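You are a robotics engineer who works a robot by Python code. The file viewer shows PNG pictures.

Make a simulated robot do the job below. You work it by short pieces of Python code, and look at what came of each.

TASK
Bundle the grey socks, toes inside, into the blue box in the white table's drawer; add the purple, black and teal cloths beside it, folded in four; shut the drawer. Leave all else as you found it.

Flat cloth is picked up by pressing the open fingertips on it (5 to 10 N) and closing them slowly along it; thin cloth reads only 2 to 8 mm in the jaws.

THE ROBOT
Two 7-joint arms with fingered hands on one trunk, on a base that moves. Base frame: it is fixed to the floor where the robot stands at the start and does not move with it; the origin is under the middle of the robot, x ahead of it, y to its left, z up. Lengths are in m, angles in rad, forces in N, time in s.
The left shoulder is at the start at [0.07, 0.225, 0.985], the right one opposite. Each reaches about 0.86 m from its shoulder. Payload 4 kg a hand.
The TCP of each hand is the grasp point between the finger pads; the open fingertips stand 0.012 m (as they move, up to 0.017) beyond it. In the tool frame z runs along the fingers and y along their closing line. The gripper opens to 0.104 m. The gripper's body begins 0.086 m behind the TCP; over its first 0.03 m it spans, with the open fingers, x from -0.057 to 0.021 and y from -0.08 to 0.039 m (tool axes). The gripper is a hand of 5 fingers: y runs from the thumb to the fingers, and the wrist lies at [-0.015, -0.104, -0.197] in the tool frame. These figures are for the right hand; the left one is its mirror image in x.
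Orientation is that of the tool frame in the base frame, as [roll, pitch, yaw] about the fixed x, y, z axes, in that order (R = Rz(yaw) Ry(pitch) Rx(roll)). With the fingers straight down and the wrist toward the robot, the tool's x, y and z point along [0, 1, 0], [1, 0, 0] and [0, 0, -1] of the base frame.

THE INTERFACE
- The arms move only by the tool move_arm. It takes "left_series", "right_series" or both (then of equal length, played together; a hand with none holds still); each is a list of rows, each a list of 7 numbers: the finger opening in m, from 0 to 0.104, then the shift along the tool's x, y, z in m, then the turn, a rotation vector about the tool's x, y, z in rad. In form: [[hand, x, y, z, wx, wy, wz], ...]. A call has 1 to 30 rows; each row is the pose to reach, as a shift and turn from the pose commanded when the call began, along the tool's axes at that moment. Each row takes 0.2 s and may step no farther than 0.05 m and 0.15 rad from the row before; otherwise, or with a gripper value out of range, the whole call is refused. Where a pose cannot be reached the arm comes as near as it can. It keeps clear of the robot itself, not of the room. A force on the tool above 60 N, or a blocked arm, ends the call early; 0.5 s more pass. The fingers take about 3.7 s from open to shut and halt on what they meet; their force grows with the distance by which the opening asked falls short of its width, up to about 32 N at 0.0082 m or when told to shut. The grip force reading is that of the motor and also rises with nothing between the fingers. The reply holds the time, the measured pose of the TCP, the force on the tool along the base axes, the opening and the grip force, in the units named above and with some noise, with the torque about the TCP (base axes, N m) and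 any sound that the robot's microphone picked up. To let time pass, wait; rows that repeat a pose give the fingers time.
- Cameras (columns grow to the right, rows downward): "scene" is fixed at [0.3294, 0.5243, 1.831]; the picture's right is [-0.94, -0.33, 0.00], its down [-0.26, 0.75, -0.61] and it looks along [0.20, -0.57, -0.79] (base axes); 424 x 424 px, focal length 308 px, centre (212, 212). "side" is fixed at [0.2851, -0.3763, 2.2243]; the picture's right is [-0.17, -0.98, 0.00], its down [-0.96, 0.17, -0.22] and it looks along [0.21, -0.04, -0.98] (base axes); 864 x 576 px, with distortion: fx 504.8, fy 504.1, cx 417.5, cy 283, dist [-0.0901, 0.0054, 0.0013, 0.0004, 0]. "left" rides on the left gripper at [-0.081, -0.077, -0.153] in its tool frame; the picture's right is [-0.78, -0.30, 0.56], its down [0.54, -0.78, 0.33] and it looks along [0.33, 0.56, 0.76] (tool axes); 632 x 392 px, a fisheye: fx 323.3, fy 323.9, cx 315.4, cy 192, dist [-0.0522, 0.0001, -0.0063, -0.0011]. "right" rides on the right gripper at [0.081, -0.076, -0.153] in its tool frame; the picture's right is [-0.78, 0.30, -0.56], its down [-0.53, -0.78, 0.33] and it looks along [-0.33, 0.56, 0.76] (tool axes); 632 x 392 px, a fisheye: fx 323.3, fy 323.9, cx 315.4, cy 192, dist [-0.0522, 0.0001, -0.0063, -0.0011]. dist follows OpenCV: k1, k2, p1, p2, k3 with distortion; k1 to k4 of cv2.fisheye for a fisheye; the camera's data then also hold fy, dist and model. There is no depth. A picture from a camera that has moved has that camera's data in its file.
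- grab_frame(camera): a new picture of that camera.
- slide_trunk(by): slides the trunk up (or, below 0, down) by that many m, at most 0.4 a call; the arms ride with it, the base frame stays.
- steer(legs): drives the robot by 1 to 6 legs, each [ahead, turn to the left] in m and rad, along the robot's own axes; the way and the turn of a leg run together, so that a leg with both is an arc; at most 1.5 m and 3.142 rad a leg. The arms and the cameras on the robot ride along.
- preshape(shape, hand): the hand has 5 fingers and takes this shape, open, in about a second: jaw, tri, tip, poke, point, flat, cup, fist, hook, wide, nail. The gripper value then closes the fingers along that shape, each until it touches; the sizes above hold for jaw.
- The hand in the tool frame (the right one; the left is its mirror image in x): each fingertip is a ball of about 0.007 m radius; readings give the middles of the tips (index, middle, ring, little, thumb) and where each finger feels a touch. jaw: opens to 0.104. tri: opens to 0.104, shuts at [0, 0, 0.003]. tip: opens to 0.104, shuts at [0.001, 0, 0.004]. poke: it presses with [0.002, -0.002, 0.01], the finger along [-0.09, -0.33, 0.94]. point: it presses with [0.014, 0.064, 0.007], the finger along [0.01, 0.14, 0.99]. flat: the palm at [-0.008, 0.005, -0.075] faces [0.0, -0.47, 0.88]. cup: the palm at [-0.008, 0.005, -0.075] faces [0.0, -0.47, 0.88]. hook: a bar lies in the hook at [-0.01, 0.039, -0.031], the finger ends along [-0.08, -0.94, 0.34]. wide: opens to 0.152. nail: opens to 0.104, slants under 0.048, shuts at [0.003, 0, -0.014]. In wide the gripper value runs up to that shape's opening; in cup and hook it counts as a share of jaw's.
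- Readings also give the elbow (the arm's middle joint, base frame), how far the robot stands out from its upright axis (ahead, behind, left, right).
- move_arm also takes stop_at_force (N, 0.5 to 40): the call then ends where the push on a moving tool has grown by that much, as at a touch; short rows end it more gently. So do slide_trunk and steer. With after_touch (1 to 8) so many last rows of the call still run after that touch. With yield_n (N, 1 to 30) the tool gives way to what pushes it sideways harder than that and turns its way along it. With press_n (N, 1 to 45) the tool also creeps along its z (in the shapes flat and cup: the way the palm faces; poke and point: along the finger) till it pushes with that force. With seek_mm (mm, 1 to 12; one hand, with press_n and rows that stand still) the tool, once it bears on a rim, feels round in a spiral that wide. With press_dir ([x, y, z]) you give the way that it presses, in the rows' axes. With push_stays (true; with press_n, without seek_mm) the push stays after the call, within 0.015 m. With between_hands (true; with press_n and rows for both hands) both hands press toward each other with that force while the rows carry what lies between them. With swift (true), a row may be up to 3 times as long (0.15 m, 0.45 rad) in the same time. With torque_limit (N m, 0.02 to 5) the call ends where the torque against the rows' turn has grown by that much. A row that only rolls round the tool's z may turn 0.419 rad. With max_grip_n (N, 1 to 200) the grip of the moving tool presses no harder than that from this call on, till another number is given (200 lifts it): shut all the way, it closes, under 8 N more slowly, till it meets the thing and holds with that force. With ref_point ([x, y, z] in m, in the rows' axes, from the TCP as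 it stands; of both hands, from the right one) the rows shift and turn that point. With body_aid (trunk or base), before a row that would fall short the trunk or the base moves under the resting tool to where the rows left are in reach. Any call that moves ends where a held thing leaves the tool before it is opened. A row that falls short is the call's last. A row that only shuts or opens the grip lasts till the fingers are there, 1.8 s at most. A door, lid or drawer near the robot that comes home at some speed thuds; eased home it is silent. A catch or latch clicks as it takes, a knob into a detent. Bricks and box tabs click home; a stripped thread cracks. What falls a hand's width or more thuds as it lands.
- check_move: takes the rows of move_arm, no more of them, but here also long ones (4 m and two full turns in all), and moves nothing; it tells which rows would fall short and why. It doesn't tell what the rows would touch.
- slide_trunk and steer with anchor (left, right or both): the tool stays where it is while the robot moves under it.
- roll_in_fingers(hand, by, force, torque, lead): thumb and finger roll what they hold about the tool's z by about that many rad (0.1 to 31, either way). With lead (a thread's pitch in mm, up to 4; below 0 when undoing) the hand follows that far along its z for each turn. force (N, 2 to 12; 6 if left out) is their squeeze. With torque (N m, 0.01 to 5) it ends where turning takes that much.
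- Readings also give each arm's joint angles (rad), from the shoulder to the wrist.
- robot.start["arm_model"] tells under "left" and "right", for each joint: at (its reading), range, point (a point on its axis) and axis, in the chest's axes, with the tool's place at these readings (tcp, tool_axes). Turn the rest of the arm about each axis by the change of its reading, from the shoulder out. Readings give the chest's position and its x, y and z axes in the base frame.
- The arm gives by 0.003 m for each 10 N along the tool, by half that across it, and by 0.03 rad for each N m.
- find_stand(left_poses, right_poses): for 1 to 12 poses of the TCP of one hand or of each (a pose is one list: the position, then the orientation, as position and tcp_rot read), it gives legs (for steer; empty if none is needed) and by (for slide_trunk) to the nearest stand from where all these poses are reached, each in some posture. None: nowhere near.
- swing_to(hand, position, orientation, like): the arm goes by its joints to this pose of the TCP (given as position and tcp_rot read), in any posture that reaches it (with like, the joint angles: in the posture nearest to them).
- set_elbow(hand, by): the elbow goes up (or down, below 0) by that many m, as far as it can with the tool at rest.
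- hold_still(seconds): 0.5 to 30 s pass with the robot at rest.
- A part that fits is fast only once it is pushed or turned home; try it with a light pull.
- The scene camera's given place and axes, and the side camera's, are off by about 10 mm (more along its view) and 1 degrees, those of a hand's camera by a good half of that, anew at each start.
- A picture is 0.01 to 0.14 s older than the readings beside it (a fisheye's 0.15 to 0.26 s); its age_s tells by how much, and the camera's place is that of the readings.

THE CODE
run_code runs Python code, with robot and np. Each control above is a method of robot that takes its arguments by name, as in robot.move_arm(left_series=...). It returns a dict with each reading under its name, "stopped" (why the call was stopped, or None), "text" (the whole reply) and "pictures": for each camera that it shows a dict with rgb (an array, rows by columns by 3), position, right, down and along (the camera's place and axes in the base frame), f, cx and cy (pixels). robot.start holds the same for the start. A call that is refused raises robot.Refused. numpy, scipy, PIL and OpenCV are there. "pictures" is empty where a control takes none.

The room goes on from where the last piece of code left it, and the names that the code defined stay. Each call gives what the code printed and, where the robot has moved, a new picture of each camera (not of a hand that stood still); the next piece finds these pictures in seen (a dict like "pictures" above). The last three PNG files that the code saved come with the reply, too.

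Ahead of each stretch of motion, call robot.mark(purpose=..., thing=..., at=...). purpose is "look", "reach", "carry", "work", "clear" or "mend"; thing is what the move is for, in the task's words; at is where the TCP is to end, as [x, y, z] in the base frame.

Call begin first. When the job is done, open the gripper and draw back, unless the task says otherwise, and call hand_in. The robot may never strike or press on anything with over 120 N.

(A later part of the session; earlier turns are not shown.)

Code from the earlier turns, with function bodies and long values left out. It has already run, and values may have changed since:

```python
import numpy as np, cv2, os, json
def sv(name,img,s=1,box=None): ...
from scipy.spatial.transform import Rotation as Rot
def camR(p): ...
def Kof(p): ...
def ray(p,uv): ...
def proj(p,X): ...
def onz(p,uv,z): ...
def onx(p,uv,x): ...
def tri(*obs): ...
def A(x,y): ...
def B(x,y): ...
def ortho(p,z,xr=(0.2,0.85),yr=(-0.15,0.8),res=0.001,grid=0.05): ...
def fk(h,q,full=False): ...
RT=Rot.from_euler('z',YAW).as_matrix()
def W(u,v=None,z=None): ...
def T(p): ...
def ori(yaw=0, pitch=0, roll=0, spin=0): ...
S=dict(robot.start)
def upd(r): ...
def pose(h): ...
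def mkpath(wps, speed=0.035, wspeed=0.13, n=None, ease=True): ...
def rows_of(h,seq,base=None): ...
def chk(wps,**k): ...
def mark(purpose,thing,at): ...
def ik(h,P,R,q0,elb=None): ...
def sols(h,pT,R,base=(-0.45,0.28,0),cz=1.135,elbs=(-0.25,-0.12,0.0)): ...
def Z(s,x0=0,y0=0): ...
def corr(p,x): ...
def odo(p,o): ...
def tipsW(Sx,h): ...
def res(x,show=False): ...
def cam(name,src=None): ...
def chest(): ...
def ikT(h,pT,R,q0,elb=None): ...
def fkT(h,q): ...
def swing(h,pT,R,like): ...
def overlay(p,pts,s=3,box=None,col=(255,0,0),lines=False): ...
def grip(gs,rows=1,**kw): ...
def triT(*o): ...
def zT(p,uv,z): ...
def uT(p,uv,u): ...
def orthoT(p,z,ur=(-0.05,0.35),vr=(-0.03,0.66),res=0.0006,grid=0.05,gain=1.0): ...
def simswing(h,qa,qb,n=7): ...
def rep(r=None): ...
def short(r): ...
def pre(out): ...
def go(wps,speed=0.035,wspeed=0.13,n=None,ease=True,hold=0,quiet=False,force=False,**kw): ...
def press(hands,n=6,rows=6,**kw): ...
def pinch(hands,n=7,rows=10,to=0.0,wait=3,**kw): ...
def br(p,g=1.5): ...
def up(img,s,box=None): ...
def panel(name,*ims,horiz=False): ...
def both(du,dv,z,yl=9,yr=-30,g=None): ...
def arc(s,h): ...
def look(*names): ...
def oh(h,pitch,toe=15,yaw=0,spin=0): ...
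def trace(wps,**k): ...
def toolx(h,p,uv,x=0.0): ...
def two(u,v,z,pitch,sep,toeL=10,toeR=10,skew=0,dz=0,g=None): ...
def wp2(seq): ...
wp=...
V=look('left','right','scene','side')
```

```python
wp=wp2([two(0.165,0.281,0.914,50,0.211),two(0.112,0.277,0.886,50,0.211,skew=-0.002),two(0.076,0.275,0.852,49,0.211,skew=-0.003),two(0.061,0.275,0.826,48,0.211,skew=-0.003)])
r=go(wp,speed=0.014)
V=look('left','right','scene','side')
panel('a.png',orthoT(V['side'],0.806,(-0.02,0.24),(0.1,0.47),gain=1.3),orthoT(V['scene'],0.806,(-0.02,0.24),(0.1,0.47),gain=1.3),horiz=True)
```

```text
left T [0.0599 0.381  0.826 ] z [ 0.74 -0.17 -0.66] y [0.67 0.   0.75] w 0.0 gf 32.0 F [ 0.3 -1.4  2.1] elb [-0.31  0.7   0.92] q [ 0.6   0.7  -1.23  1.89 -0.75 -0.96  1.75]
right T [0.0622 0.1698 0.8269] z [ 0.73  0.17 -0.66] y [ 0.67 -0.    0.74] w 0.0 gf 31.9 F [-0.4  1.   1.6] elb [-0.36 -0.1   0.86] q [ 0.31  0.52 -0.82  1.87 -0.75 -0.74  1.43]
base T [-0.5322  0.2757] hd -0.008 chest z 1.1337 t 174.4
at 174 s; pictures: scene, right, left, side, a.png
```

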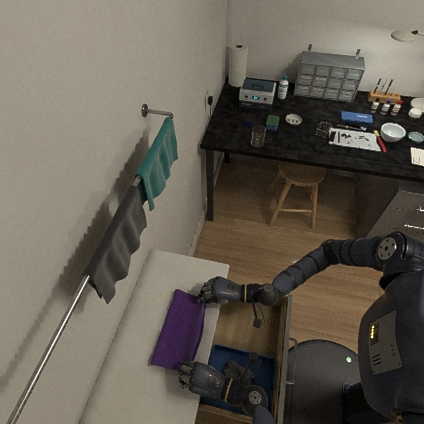

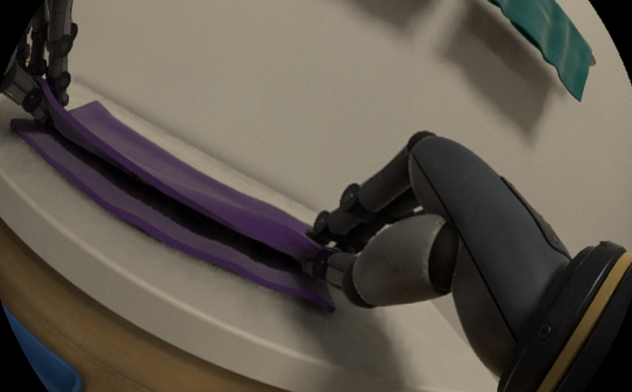

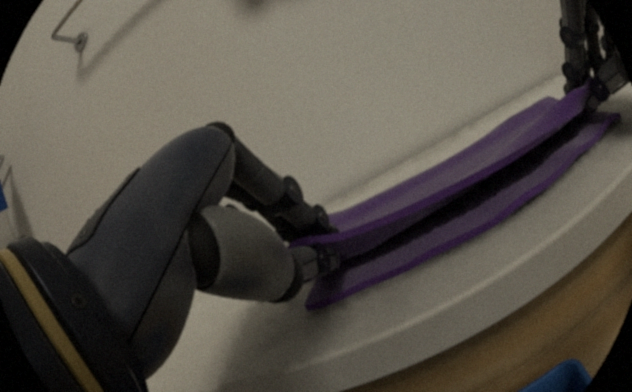

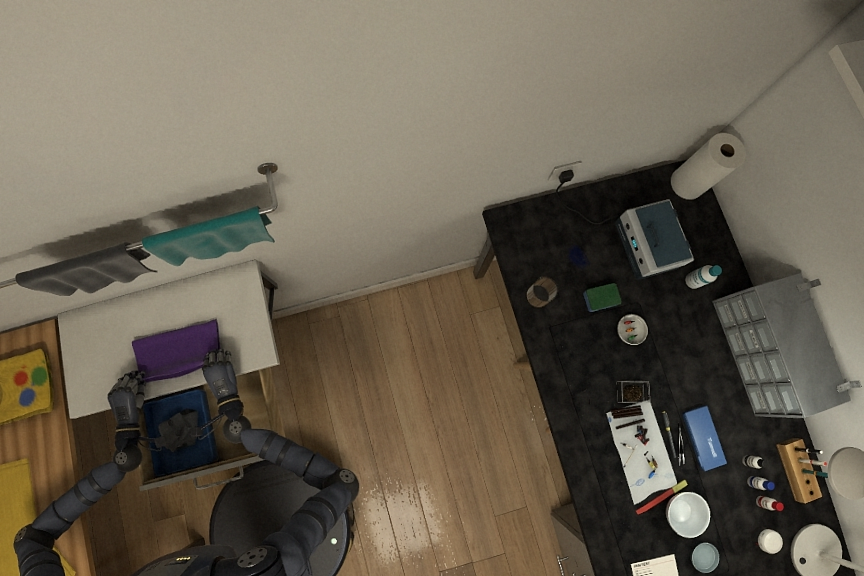

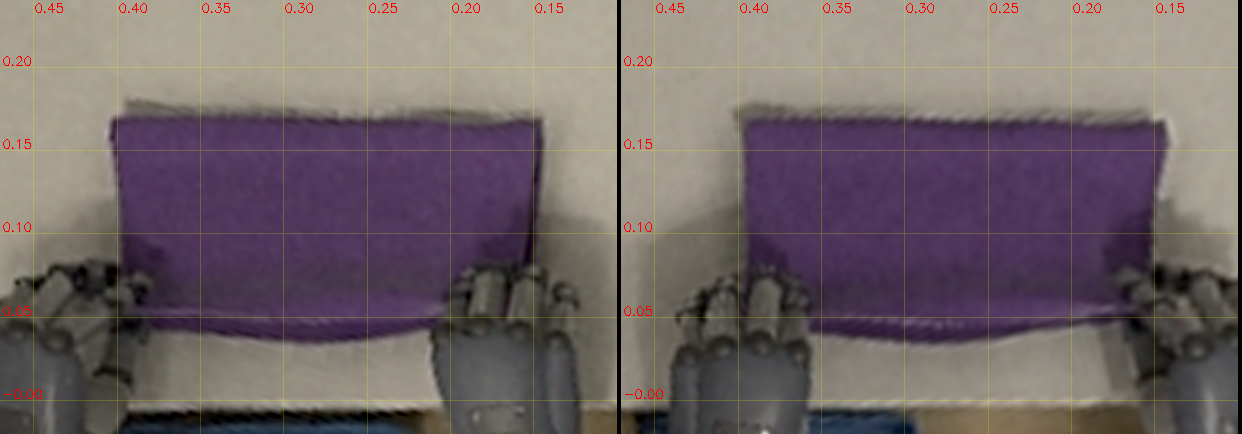

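```python
mark('work','slide the half-folded purple cloth to the table edge',(0.036,0.09,0.816))
r=go(wp2([two(0.058,0.275,0.8165,36,0.211,skew=-0.003)]),speed=0.006,wspeed=0.06,hold=1)
print(S.get('left_mean force'),S.get('right_mean force'))
V=look('left','right')
panel('a.png',up(br(V['left'],1.6),3,(230,170,450,350)),up(br(V['right'],1.6),3,(190,170,410,350)),horiz=True)
```

```text
left T [0.0558 0.38   0.8182] z [ 0.58 -0.17 -0.8 ] y [0.81 0.   0.59] w 0.0 gf 32.7 F [ 0.9 -1.1  3.6] elb [-0.29  0.7   0.94] q [ 0.69  0.72 -1.22  1.94 -0.37 -0.99  1.57]
right T [0.0594 0.1696 0.8178] z [ 0.58  0.17 -0.8 ] y [0.81 0.   0.59] w 0.0 gf 32.3 F [ 0.2 -0.8  6.3] elb [-0.33 -0.12  0.88] q [ 0.43  0.57 -0.88  1.91 -0.36 -0.88  1.25]
base T [-0.5322  0.2757] hd -0.008 chest z 1.134 t 175.9
[3.37, -2.57, 2.99] [-0.68, 0.34, -1.19]
at 176 s; pictures: scene, right, left, side, a.png
```

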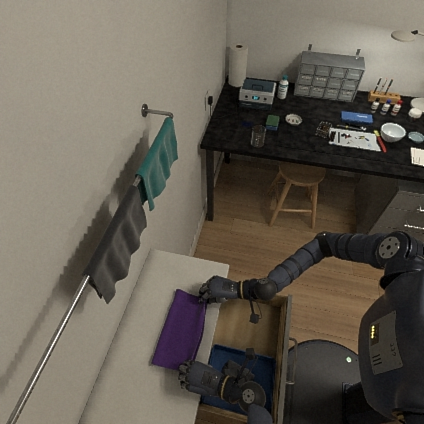

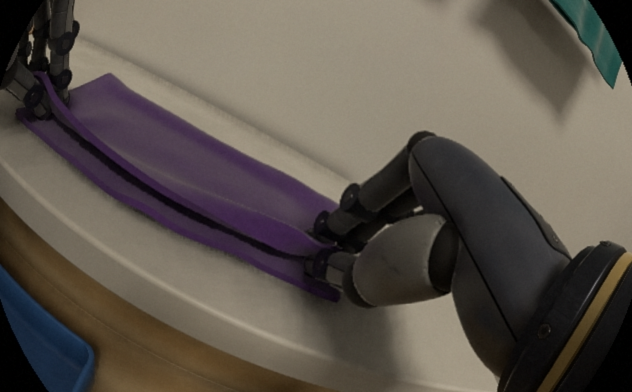

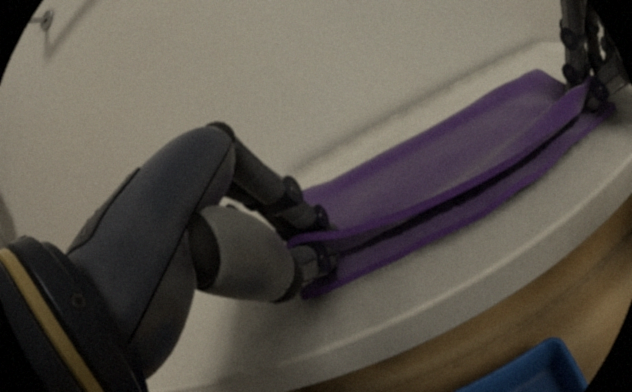

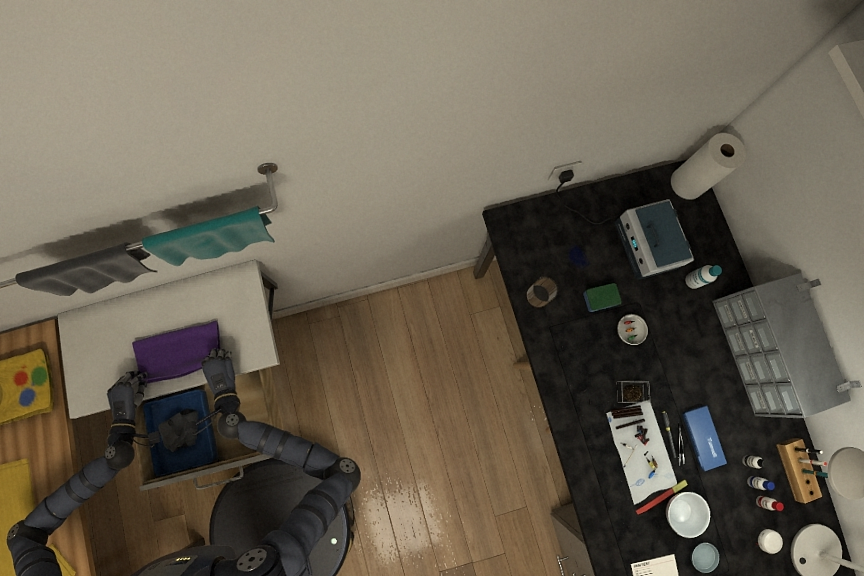

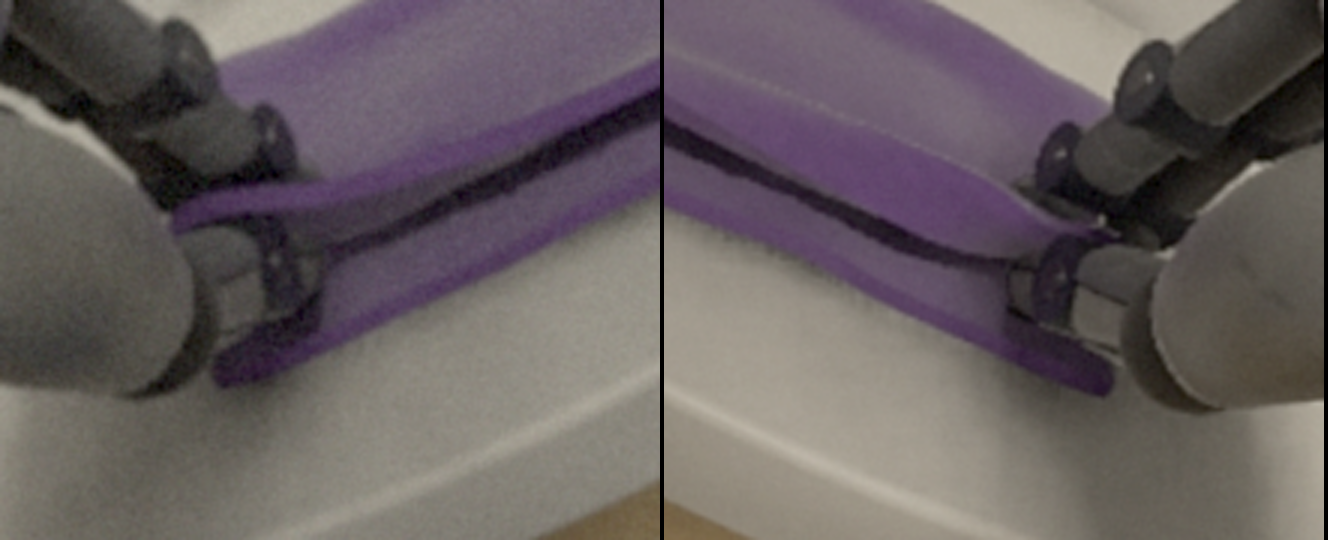

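```python
def cur(h): return T(pose(h)[0])
def relw(d,hands=('left','right')): return {h:[(cur(h)+np.array(x),) for x in d] for h in hands}
r=go(relw([(-0.018,-0.184,0)]),speed=0.012)
V=look('left','right','scene','side')
panel('a.png',orthoT(V['side'],0.806,(-0.04,0.22),(-0.08,0.29),gain=1.3),orthoT(V['scene'],0.806,(-0.04,0.22),(-0.08,0.29),gain=1.3),horiz=True)
```

```text
left T [0.0379 0.1962 0.8181] z [ 0.58 -0.17 -0.8 ] y [0.81 0.   0.59] w 0.0 gf 31.6 F [-0.6  0.5  3.3] elb [-0.24  0.54  0.89] q [ 0.73  0.2  -1.33  1.7  -0.47 -1.26  1.5 ]
right T [ 0.0416 -0.0146  0.8159] z [ 0.58  0.17 -0.8 ] y [0.81 0.   0.59] w 0.0 gf 32.1 F [-0.4  0.8  0.7] elb [-0.41 -0.23  0.96] q [ 0.22  1.04 -0.65  1.93 -0.28 -0.5   1.48]
base T [-0.5322  0.2757] hd -0.008 chest z 1.1333 t 179.7
at 180 s; pictures: scene, right, left, side, a.png
```

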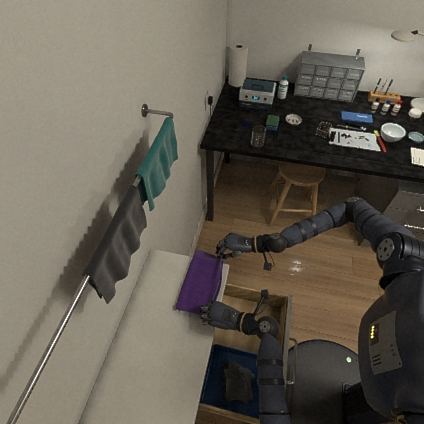

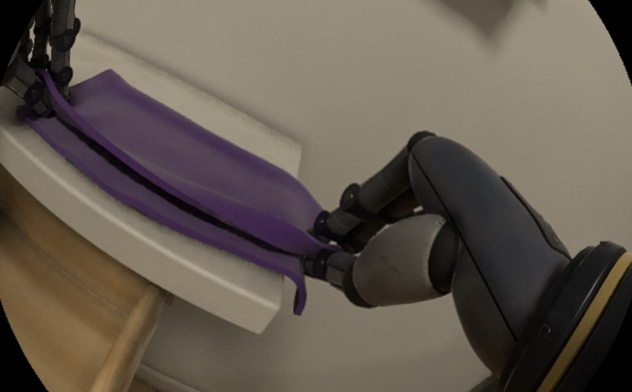

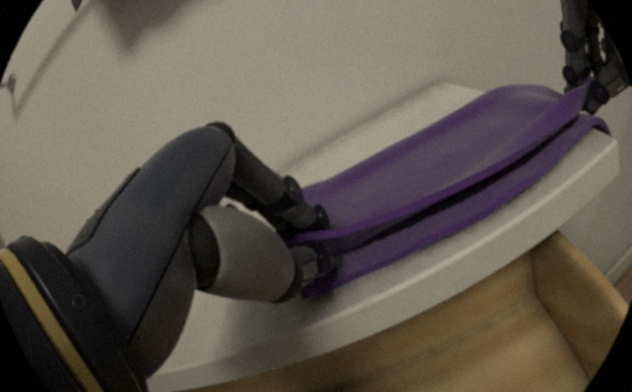

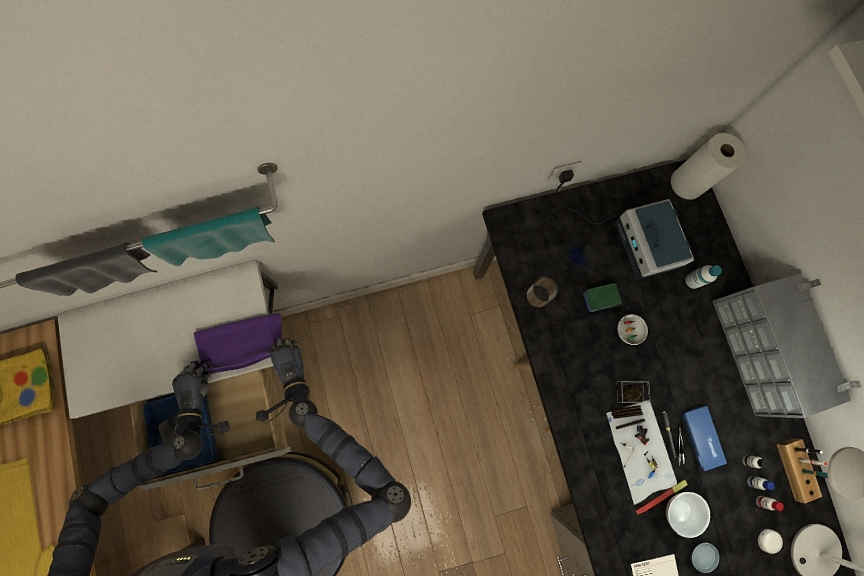

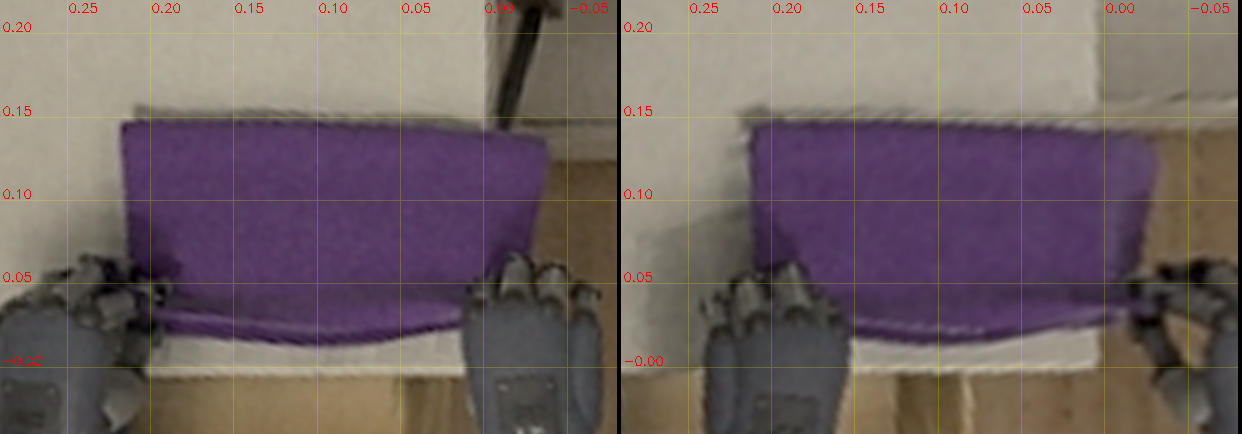

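```python
mark('clear','purple cloth',(-0.02,0.09,0.88))
L=cur('left');Rr=cur('right')
r=go({'left':[(L+[0,0,0.008],oh('left',42,11),0.0)],'right':[(Rr+[0,0,0.006],oh('right',42,11),0.0)]},n=2,ease=False,quiet=True)
r=grip({'left':0.018,'right':0.018},1)
L=cur('left');Rr=cur('right')
r=go({'left':[(L+[-0.028,0.012,0.006],oh('left',45,11),0.022),(L+[-0.05,0.05,0.05],oh('left',45,8),0.03),(L+[-0.03,0.14,0.12],oh('left',50,6),0.03)],
      'right':[(Rr+[-0.026,-0.016,0.002],oh('right',45,11),0.022),(Rr+[-0.04,-0.045,0.03],ori(yaw=25,pitch=45),0.035),(Rr+[-0.02,-0.06,0.07],ori(yaw=50,pitch=48),0.04)]},speed=0.018)
V=look('left','right','scene','side')
panel('a.png',orthoT(V['side'],0.806,(-0.04,0.22),(-0.08,0.29),gain=1.3),orthoT(V['scene'],0.806,(-0.04,0.22),(-0.08,0.29),gain=1.3),horiz=True)
```

```text
left T [0.038  0.1959 0.8246] z [ 0.65 -0.19 -0.73] y [ 0.75 -0.    0.67] w 0.0159 gf 0.1 F [ 1.4 -0.   0.8] elb [-0.25  0.55  0.89] q [ 0.71  0.22 -1.35  1.7  -0.6  -1.22  1.56]
right T [ 0.042 -0.015  0.822] z [ 0.66  0.2  -0.73] y [ 0.74 -0.    0.67] w 0.0189 gf 0.0 F [-0.9  0.1  1.1] elb [-0.43 -0.22  0.94] q [ 0.09  0.97 -0.5   1.92 -0.49 -0.41  1.57]
base T [-0.5322  0.2757] hd -0.008 chest z 1.1333 t 181.9
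left T [0.0074 0.3365 0.9447] z [ 0.76 -0.11 -0.64] y [0.64 0.   0.77] w 0.0289 gf 0.0 F [-1.1 -1.2  2.4] elb [-0.27  0.67  0.93] q [ 0.75  0.62 -1.25  2.23 -0.55 -1.37  1.41]
right T [ 0.0213 -0.0744  0.8923] z [ 0.48  0.57 -0.67] y [0.43 0.52 0.74] w 0.0389 gf 0.1 F [-0.5 -0.3 -0.9] elb [-0.42 -0.23  0.96] q [ 0.18  1.01 -0.15  1.47 -0.67  0.89  1.63]
base T [-0.5322  0.2757] hd -0.008 chest z 1.1334 t 185.2
at 185 s; pictures: scene, right, left, side, a.png
```

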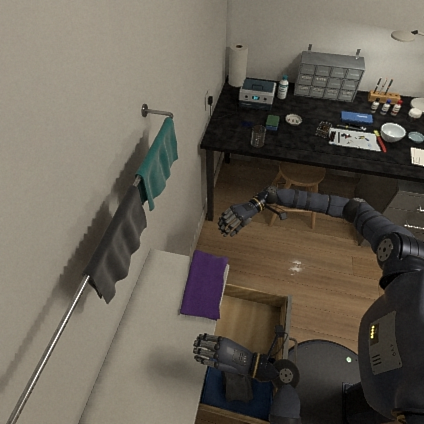

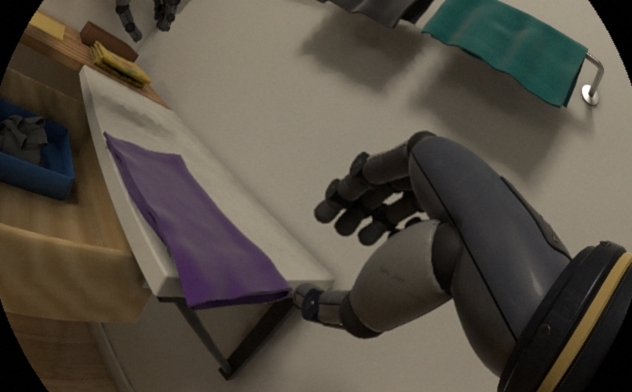

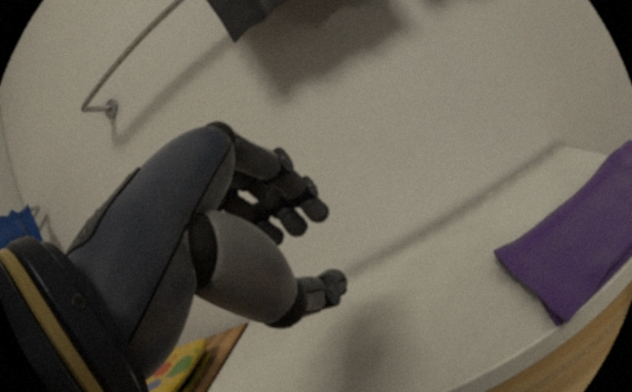

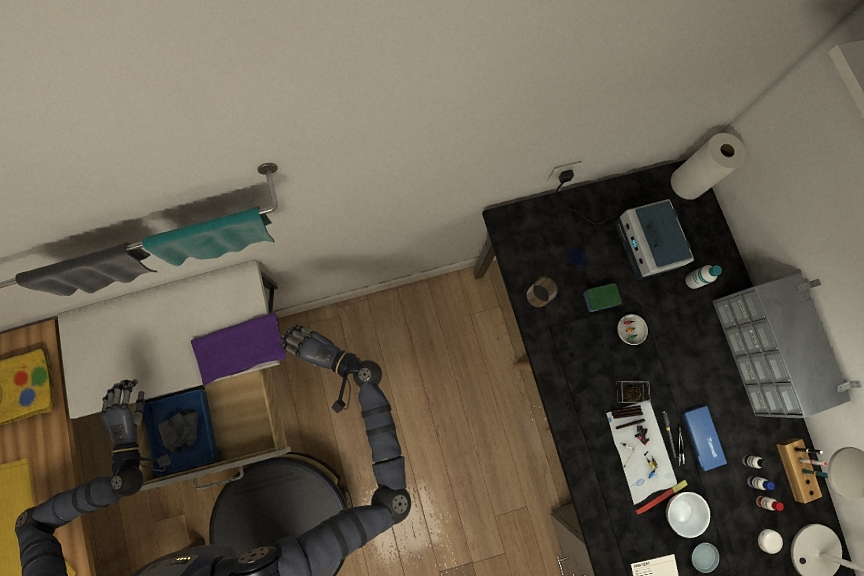

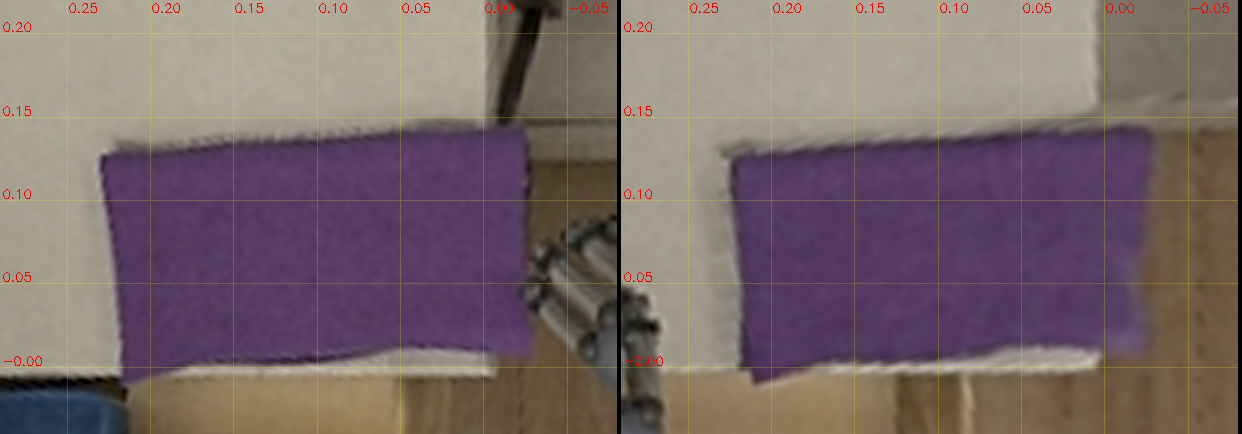

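```python
panel('a.png',up(br(V['right'],1.7),4.5,(90,110,330,330)),up(br(V['left'],1.7),4.5,(480,130,632,340)),horiz=True)
print(triT((V['right'],(191,306)),(V['side'],(284,360))),triT((V['right'],(290,294)),(V['side'],(275,313))))
import copy
def withbase(u,v,hd,cz=1.134):
    Sx=copy.deepcopy(S);Sx['chest position']=list(W(u,v,cz));Sx['chest axes']=(RT@Rot.from_euler('z',hd).as_matrix()).T.tolist();return Sx
S_keep=S
for base in ((-0.532,0.276,0),(-0.50,0.12,0),(-0.48,0.13,0)):
    S=withbase(*base);print(base)
    for nm,h,pT,R,q0 in (('side grasp','right',(0.075,-0.013,0.80),ori(yaw=85,pitch=55),S['right_joint angles']),
        ('hang','right',(-0.11,0.2,0.97),ori(yaw=90,pitch=0),[1.2,0.8,-1.2,2,-1.6,1,2.2]),
        ('end','right',(-0.11,0.2,0.70),ori(yaw=90,pitch=-25),[1.2,0.4,-1.2,2,-1.6,1,2.2]),
        ('teal L','left',(0.215,0.065,1.187),oh('left',125,15),[0.9,0.1,-1.2,1.0,-1.9,-1.4,2.4]),
        ('teal R','right',(0.215,-0.125,1.187),oh('right',125,8),[0.9,0.6,-1.2,1.28,-1.9,-1.4,2.6]),
        ('black R','right',(0.215,0.15,1.18),oh('right',125,15),[0.9,0.1,-1.2,1.0,-1.9,-1.4,2.4]),
        ('lay R','right',(0.02,-0.01,1.06),oh('right',50,11),[0.85,0.54,-0.78,2.35,-0.07,-1.4,1.02])):
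        q,ep,er,el=ikT(h,pT,R,q0);print('  ',nm,np.round(q,2),round(ep,3),round(er,2),np.round(el,2))
S=S_keep
```

```text
(array([ 0.0054, -0.0244,  0.7979]), [0.0044, 0.0044]) (array([ 0.14  , -0.0247,  0.8042]), [0.0, 0.0])
(-0.532, 0.276, 0)
   side grasp [ 1.    0.49 -0.65  0.13 -0.81  1.78  1.1 ] 0.006 0.14 [ 0.33 -0.37 -0.15]
   hang [ 1.35  0.81 -1.2   2.03 -1.37  1.23  2.75] 0.0 0.0 [ 0.31 -0.45 -0.05]
   end [ 1.    0.52 -1.51  1.73 -2.03  1.24  2.79] 0.0 0.0 [ 0.32 -0.37 -0.16]
   teal L [ 1.38 -0.4  -1.57  0.3  -1.64 -1.09  2.61] 0.015 0.26 [ 0.36  0.08 -0.05]
   teal R [ 1.34  0.73 -1.59  0.83 -1.57 -1.41  3.  ] 0.005 0.17 [ 0.32 -0.43 -0.06]
   black R [ 1.21  0.32 -1.27  0.82 -2.   -1.32  2.88] 0.0 0.0 [ 0.37 -0.31 -0.11]
   lay R [ 0.17  1.15 -0.09  2.32  0.26 -0.71  1.09] 0.0 0.0 [ 0.11 -0.53 -0.13]
(-0.5, 0.12, 0)
   side grasp [ 0.66  0.44 -0.52  0.84 -0.85  1.45  1.36] 0.0 0.0 [ 0.27 -0.36 -0.23]
   hang [ 2.    0.34 -1.93  1.95 -1.17  0.6   3.  ] 0.0 0.0 [ 0.36 -0.32  0.13]
   end [ 0.99  0.09 -1.55  1.51 -2.12  1.3   3.  ] 0.0 0.0 [ 0.35 -0.23 -0.18]
   teal L [ 1.21 -0.01 -1.27  0.77 -1.99 -1.27  2.59] 0.0 0.0 [ 0.38  0.2  -0.11]
   teal R [ 1.12  0.6  -1.18  1.09 -1.92 -1.31  2.82] 0.0 0.0 [ 0.33 -0.4  -0.12]
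   black R [ 1.19  0.06 -1.27  0.83 -1.99 -1.28  2.6 ] 0.0 0.0 [ 0.38 -0.23 -0.12]
   lay R [ 0.66  0.75 -0.72  2.49 -0.09 -1.3   1.1 ] 0.0 0.0 [ 0.24 -0.44 -0.19]
(-0.48, 0.13, 0)
   side grasp [ 0.59  0.5  -0.5   0.96 -0.83  1.42  1.38] 0.0 0.0 [ 0.25 -0.37 -0.24]
   hang [ 2.12  0.33 -2.03  2.04 -1.1   0.49  3.  ] 0.0 0.0 [ 0.35 -0.32  0.16]
   end [ 0.89  0.12 -1.46  1.61 -2.22  1.39  3.  ] 0.0 0.0 [ 0.33 -0.25 -0.21]
   teal L [ 1.18  0.03 -1.27  0.9  -1.98 -1.25  2.5 ] 0.0 0.0 [ 0.38  0.21 -0.12]
   teal R [ 1.09  0.68 -1.17  1.2  -1.91 -1.3   2.78] 0.0 0.0 [ 0.31 -0.42 -0.12]
   black R [ 1.15  0.15 -1.26  1.   -1.98 -1.24  2.53] 0.0 0.0 [ 0.37 -0.25 -0.13]
   lay R [ 2.35  0.77 -2.57  2.51 -0.1  -1.27  2.36] 0.013 0.06 [ 0.26 -0.45  0.16]
at 185 s; pictures: a.png
```

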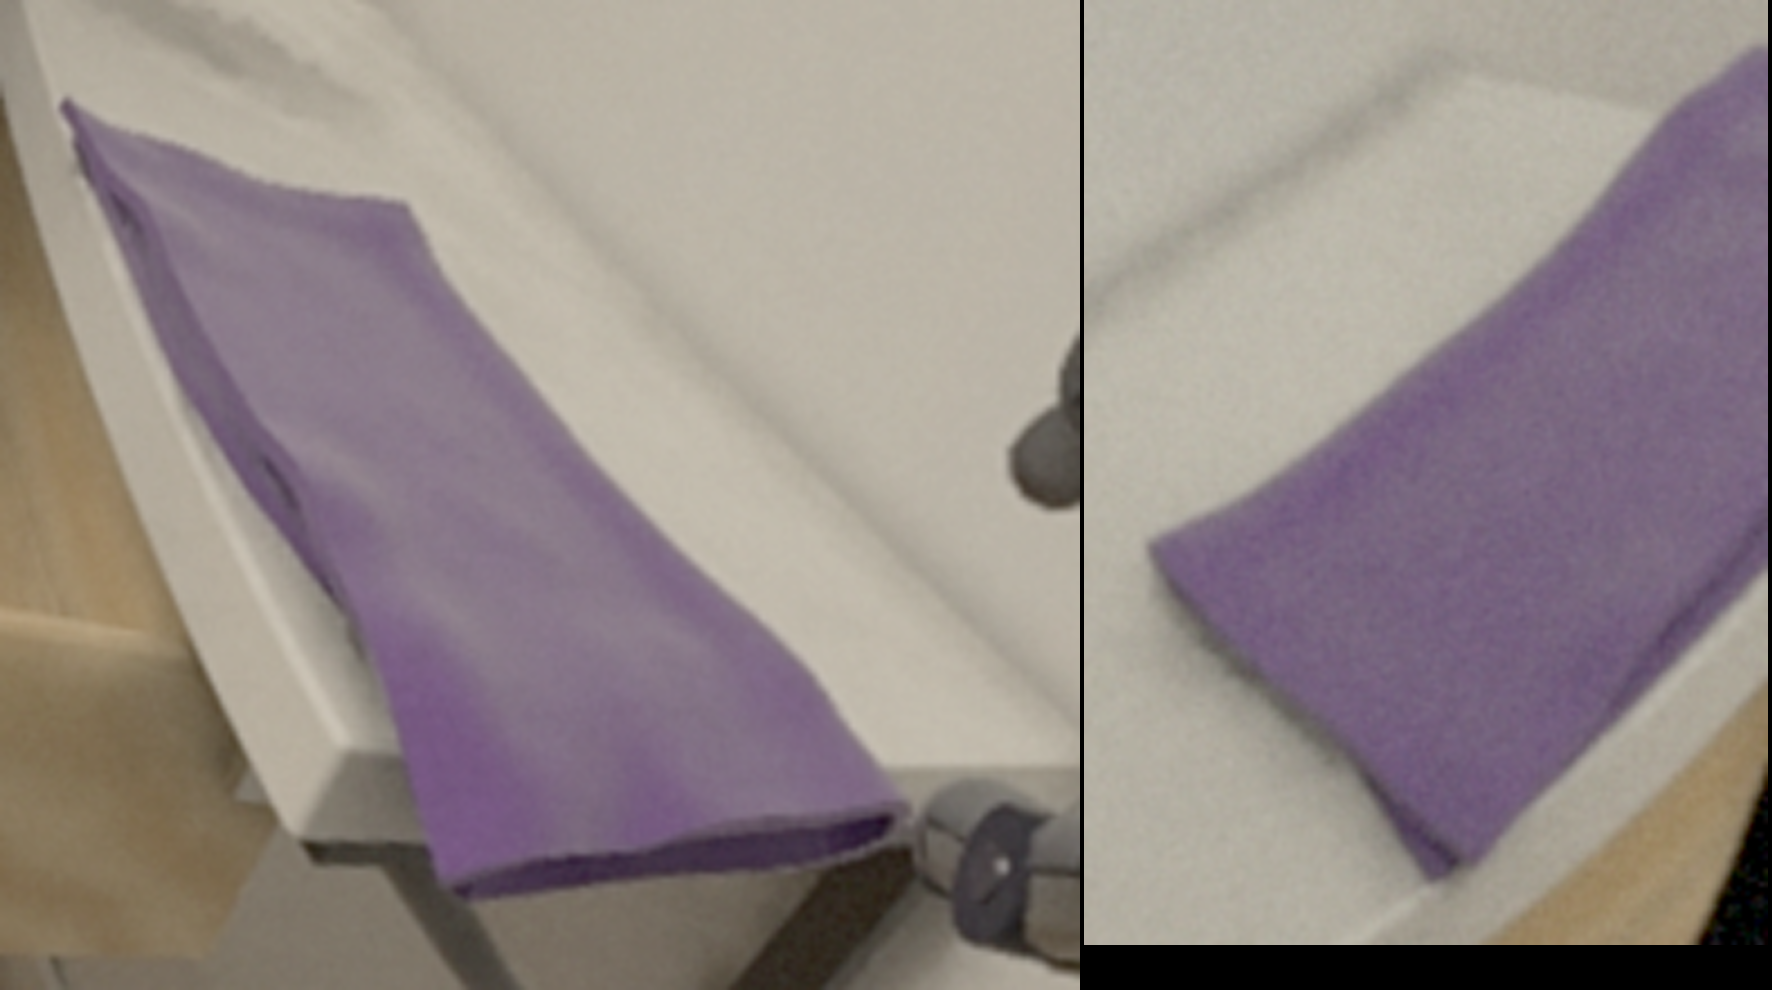

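```python
mark('reach','end of the half-folded purple cloth',(0.075,-0.012,0.80))
r=upd(robot.steer(legs=[[0,-1.41],[0.149,0],[0,1.418]]));rep(r)
q0=np.array(S['right_joint angles'])
for tgt,R in (((0.068,-0.10,0.84),ori(yaw=86,pitch=50)),((0.06,-0.13,0.86),ori(yaw=85,pitch=45))):
    q1,ep,er,el=ikT('right',tgt,R,[0.66,0.6,-0.6,0.9,2.29,-1.45,-1.78],-0.15);print(q1,ep,el)
    simswing('right',q0,q1)
```

```text
left T [0.0306 0.1848 0.9439] z [ 0.76 -0.11 -0.64] y [ 0.64 -0.    0.77] w 0.0289 gf 0.0 F [ 1.2 -0.   0.4] elb [-0.24  0.52  0.93] q [ 0.75  0.62 -1.25  2.23 -0.55 -1.37  1.41]
right T [ 0.0419 -0.2261  0.8922] z [ 0.48  0.56 -0.67] y [0.43 0.52 0.74] w 0.0389 gf 0.0 F [-0.2 -1.1 -0.1] elb [-0.4  -0.38  0.96] q [ 0.17  0.99 -0.13  1.47 -0.7   0.9   1.65]
base T [-0.5067  0.1247] hd -0.011 chest z 1.1339 t 193.4
[ 0.9309  0.6921 -1.0615  0.7732  2.7225 -1.4887 -1.86  ] 1.9700595276868758e-07 [ 0.2885 -0.4223 -0.1505]
    [ 0.042 -0.226  0.893] wr [-0.09 -0.4   0.95] el [-0.4  -0.38  0.96] z [ 0.48  0.56 -0.67]
    [ 0.137 -0.286  0.92 ] wr [-0.06 -0.39  0.92] el [-0.37 -0.36  0.95] z [ 0.82  0.33 -0.46]
    [ 0.182 -0.353  0.854] wr [-0.04 -0.37  0.9 ] el [-0.34 -0.35  0.95] z [ 0.78  0.   -0.63]
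    [ 0.17  -0.343  0.749] wr [-0.01 -0.36  0.88] el [-0.31 -0.34  0.95] z [ 0.44 -0.04 -0.9 ]
    [ 0.124 -0.26   0.696] wr [ 0.02 -0.34  0.87] el [-0.28 -0.33  0.95] z [ 0.1   0.13 -0.99]
    [ 0.084 -0.161  0.733] wr [ 0.04 -0.33  0.88] el [-0.25 -0.31  0.97] z [-0.03  0.41 -0.91]
    [ 0.068 -0.1    0.84 ] wr [ 0.07 -0.32  0.89] el [-0.23 -0.3   0.98] z [ 0.05  0.76 -0.64]
[ 0.868   0.7671 -0.8503  0.9044  2.5195 -1.48   -1.7176] 7.764619018726623e-08 [ 0.2677 -0.4433 -0.1503]
    [ 0.042 -0.226  0.893] wr [-0.09 -0.4   0.95] el [-0.4  -0.38  0.96] z [ 0.48  0.56 -0.67]
    [ 0.134 -0.29   0.935] wr [-0.06 -0.39  0.93] el [-0.37 -0.37  0.95] z [ 0.83  0.32 -0.45]
    [ 0.18  -0.365  0.889] wr [-0.04 -0.38  0.92] el [-0.35 -0.36  0.95] z [ 0.81 -0.02 -0.58]
    [ 0.175 -0.371  0.797] wr [-0.02 -0.37  0.91] el [-0.32 -0.35  0.95] z [ 0.51 -0.08 -0.85]
    [ 0.136 -0.298  0.74 ] wr [ 0.01 -0.36  0.91] el [-0.3  -0.34  0.96] z [ 0.19  0.08 -0.98]
    [ 0.093 -0.199  0.765] wr [ 0.03 -0.35  0.92] el [-0.27 -0.33  0.97] z [ 0.03  0.35 -0.94]
    [ 0.06 -0.13  0.86] wr [ 0.06 -0.34  0.93] el [-0.25 -0.32  0.98] z [ 0.06  0.7  -0.71]
at 193 s; pictures: scene, right, left, side
```

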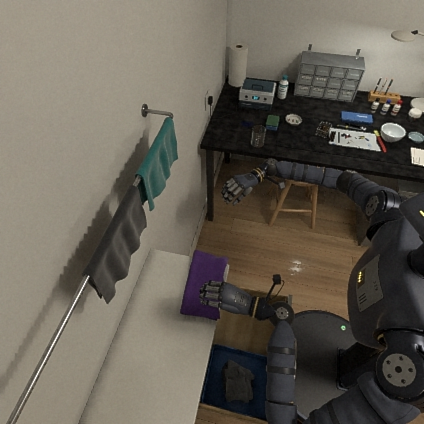

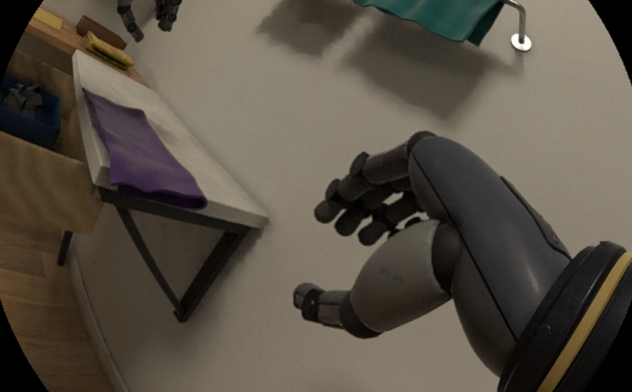

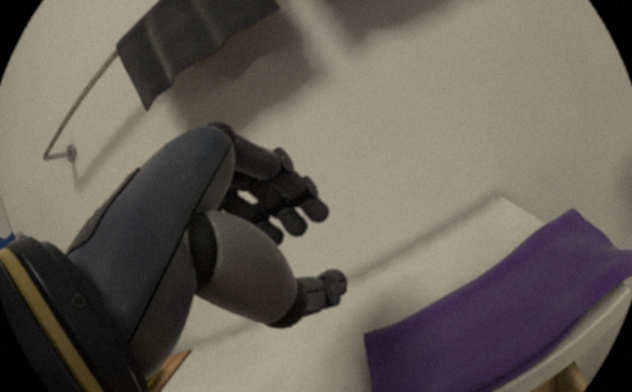

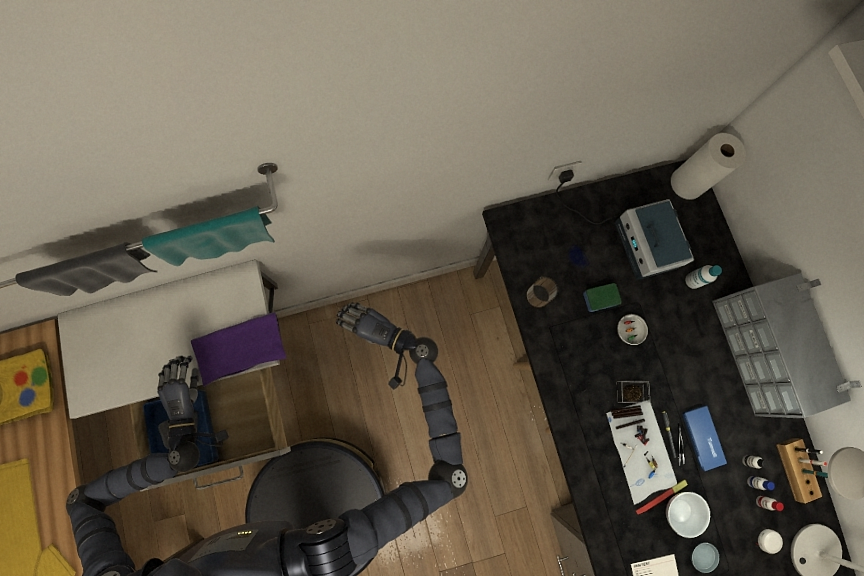

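```python
for tgt,R in (((0.06,-0.17,0.82),ori(yaw=50,pitch=18)),((0.07,-0.15,0.82),ori(yaw=62,pitch=22))):
    q1,ep,er,el=ikT('right',tgt,R,[0.8,0.9,-0.8,1.4,1.6,-0.9,-0.7],-0.1);print(q1,ep,el)
    simswing('right',q0,q1)
Sx=S; S=dict(S); S['right_joint angles']=list(q1); S['right_position']=list(W(tgt)); S['right_tcp_rot']=list(Rot.from_matrix(R).as_euler('xyz'))
trace({'right':[((0.075,-0.06,0.805),ori(yaw=86,pitch=52)),((0.075,-0.012,0.80),ori(yaw=90,pitch=55))]})
S=Sx
```

```text
[ 0.826   1.1224 -1.0498  1.5524  2.0058 -0.6426 -0.9385] 1.5134517535720992e-07 [ 0.1934 -0.515  -0.1003]
    [ 0.042 -0.226  0.893] wr [-0.09 -0.4   0.95] el [-0.4  -0.38  0.96] z [ 0.48  0.56 -0.67]
    [ 0.098 -0.228  0.954] wr [-0.07 -0.38  0.95] el [-0.38 -0.38  0.97] z [ 0.73  0.5  -0.46]
    [ 0.143 -0.251  0.971] wr [-0.05 -0.36  0.96] el [-0.36 -0.38  0.98] z [ 0.85  0.32 -0.41]
    [ 0.167 -0.268  0.941] wr [-0.04 -0.34  0.97] el [-0.35 -0.38  0.99] z [ 0.82  0.15 -0.55]
    [ 0.161 -0.259  0.886] wr [-0.04 -0.32  0.97] el [-0.34 -0.39  1.  ] z [ 0.65  0.08 -0.75]
    [ 0.121 -0.222  0.837] wr [-0.03 -0.31  0.97] el [-0.33 -0.39  1.02] z [ 0.42  0.12 -0.9 ]
    [ 0.06 -0.17  0.82] wr [-0.03 -0.3   0.98] el [-0.32 -0.39  1.03] z [ 0.2   0.24 -0.95]
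[ 0.954   1.035  -1.184   1.3735  2.3162 -0.7985 -1.3211] 3.12357986641404e-07 [ 0.2247 -0.4995 -0.1005]
    [ 0.042 -0.226  0.893] wr [-0.09 -0.4   0.95] el [-0.4  -0.38  0.96] z [ 0.48  0.56 -0.67]
    [ 0.11  -0.236  0.951] wr [-0.06 -0.38  0.95] el [-0.37 -0.38  0.96] z [ 0.76  0.47 -0.44]
    [ 0.162 -0.268  0.954] wr [-0.04 -0.36  0.95] el [-0.35 -0.38  0.97] z [ 0.87  0.24 -0.44]
    [ 0.184 -0.285  0.906] wr [-0.03 -0.34  0.95] el [-0.33 -0.38  0.99] z [ 0.78  0.07 -0.62]
    [ 0.17  -0.263  0.843] wr [-0.02 -0.32  0.95] el [-0.32 -0.38  1.  ] z [ 0.55  0.04 -0.83]
    [ 0.125 -0.211  0.807] wr [-0.   -0.31  0.96] el [-0.3  -0.38  1.02] z [ 0.32  0.13 -0.94]
    [ 0.07 -0.15  0.82] wr [ 0.   -0.31  0.96] el [-0.29 -0.38  1.03] z [ 0.18  0.33 -0.93]
right 3 [ 0.07 -0.11  0.81] wr [ 0.04 -0.31  0.9 ] el [-0.26 -0.33  0.98] [ 0.85  0.81 -1.02  1.02  2.58 -1.18 -1.73] 0.0 0.0
right 7 [ 0.08 -0.02  0.8 ] wr [ 0.09 -0.24  0.83] el [-0.2  -0.23  0.95] [ 0.91  0.45 -1.    0.55  2.65 -1.55 -1.95] 0.0 0.0
right 8 [ 0.07 -0.01  0.8 ] wr [ 0.09 -0.23  0.83] el [-0.19 -0.22  0.95] [ 0.91  0.42 -1.    0.52  2.65 -1.57 -1.96] 0.0 0.0
at 193 s; pictures: none, as the robot has not moved
```

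```python
r=swing('right',(0.06,-0.17,0.82),ori(yaw=50,pitch=18),[0.826,1.1224,-1.0498,1.5524,2.0058,-0.6426,-0.9385])
wp={'right':[((0.072,-0.11,0.812),ori(yaw=74,pitch=38),0.036),((0.074,-0.055,0.802),ori(yaw=86,pitch=53),0.034)],
    'left':[((0.02,0.33,0.94),ori(yaw=-15,pitch=18),0.028),((0.0,0.43,0.92),ori(yaw=-55,pitch=5),0.026)]}
trace(wp)
```

```text
left T [0.031  0.1846 0.9438] z [ 0.76 -0.11 -0.64] y [ 0.64 -0.    0.77] w 0.0289 gf 0.1 F [ 2.1 -1.3  1.2] elb [-0.24  0.52  0.93] q [ 0.75  0.62 -1.25  2.23 -0.55 -1.37  1.41]
right T [ 0.0595 -0.1702  0.8197] z [ 0.2   0.23 -0.95] y [0.61 0.73 0.31] w 0.0389 gf 0.1 F [ 0.2 -0.8  0. ] elb [-0.33 -0.39  1.03] q [ 0.78  1.11 -0.98  1.56  1.96 -0.66 -0.92]
base T [-0.5067  0.1247] hd -0.011 chest z 1.1335 t 197.3
right 3 [ 0.07 -0.12  0.81] wr [ 0.01 -0.31  0.92] el [-0.29 -0.35  0.97] [ 0.69  0.87 -0.79  1.25  2.3  -1.   -1.48] 0.0 0.0
right 7 [ 0.07 -0.08  0.81] wr [ 0.05 -0.29  0.87] el [-0.25 -0.29  0.95] [ 0.75  0.65 -0.75  0.92  2.41 -1.32 -1.73] 0.0 0.0
right 11 [ 0.07 -0.06  0.8 ] wr [ 0.07 -0.28  0.84] el [-0.22 -0.25  0.94] [ 0.82  0.49 -0.74  0.63  2.45 -1.55 -1.87] 0.0 0.0
left 3 [0.02 0.3  0.94] wr [-0.15  0.35  1.07] el [-0.29  0.63  1.04] [ 0.95  1.08 -1.11  2.32  0.33 -1.09  1.17] 0.0 0.0
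left 7 [0.01 0.39 0.93] wr [-0.1   0.47  1.11] el [-0.35  0.67  1.1 ] [ 1.07  1.34 -1.11  2.08  1.3  -0.76  0.2 ] 0.0 0.0
left 11 [-0.    0.43  0.92] wr [-0.06  0.54  1.11] el [-0.34  0.66  1.09] [ 1.06  1.32 -1.06  1.82  1.84 -0.98 -0.59] 0.0 0.0
at 197 s; pictures: scene, right, side
```

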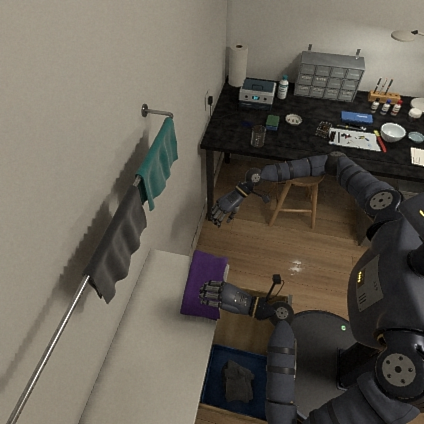

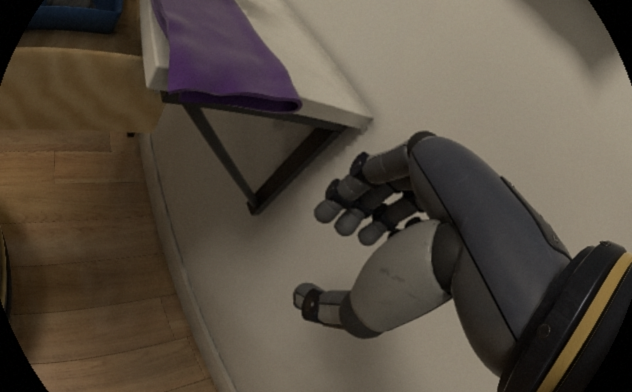

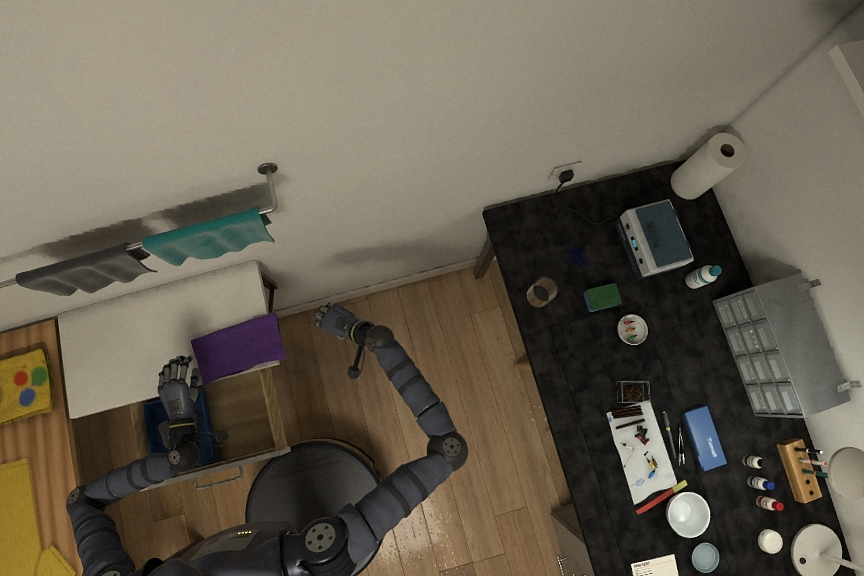

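```python
wp={'right':[((0.070,-0.11,0.810),ori(yaw=74,pitch=38),0.04),((0.070,-0.055,0.801),ori(yaw=87,pitch=54),0.04),((0.070,-0.012,0.800),ori(yaw=88,pitch=55),0.04)],
    'left':[((0.02,0.31,0.94),ori(yaw=-13,pitch=20),0.028),((0.005,0.40,0.925),ori(yaw=-45,pitch=7),0.026),((0.0,0.43,0.92),ori(yaw=-55,pitch=5),0.026)]}
r=go(wp,speed=0.025,wspeed=0.11)
V=look('left','right')
panel('a.png',up(br(V['right'],1.7),3.5,(190,130,440,350)))
print(T(tipsW(S,'right')))
```

```text
left T [0.0003 0.4297 0.9199] z [ 0.05 -0.08 -1.  ] y [ 0.57 -0.82  0.09] w 0.0263 gf 0.1 F [-1.2 -2.9 -0.7] elb [-0.34  0.66  1.1 ] q [ 1.07  1.32 -1.07  1.82  1.85 -0.97 -0.59]
right T [ 0.0704 -0.0121  0.8006] z [ 0.03  0.82 -0.57] y [0.02 0.57 0.82] w 0.0389 gf 0.1 F [ 0.  -1.7 -0.1] elb [-0.21 -0.23  0.93] q [ 0.81  0.44 -0.76  0.66  2.46 -1.51 -1.87]
base T [-0.5067  0.1247] hd -0.011 chest z 1.134 t 200.5
[[ 0.0643  0.0067  0.8194]
 [ 0.0819  0.006   0.8206]
 [ 0.0997  0.0021  0.823 ]
 [ 0.1125 -0.0067  0.8325]
 [ 0.0703 -0.0257  0.7754]]
at 200 s; pictures: scene, right, left, side, a.png
```

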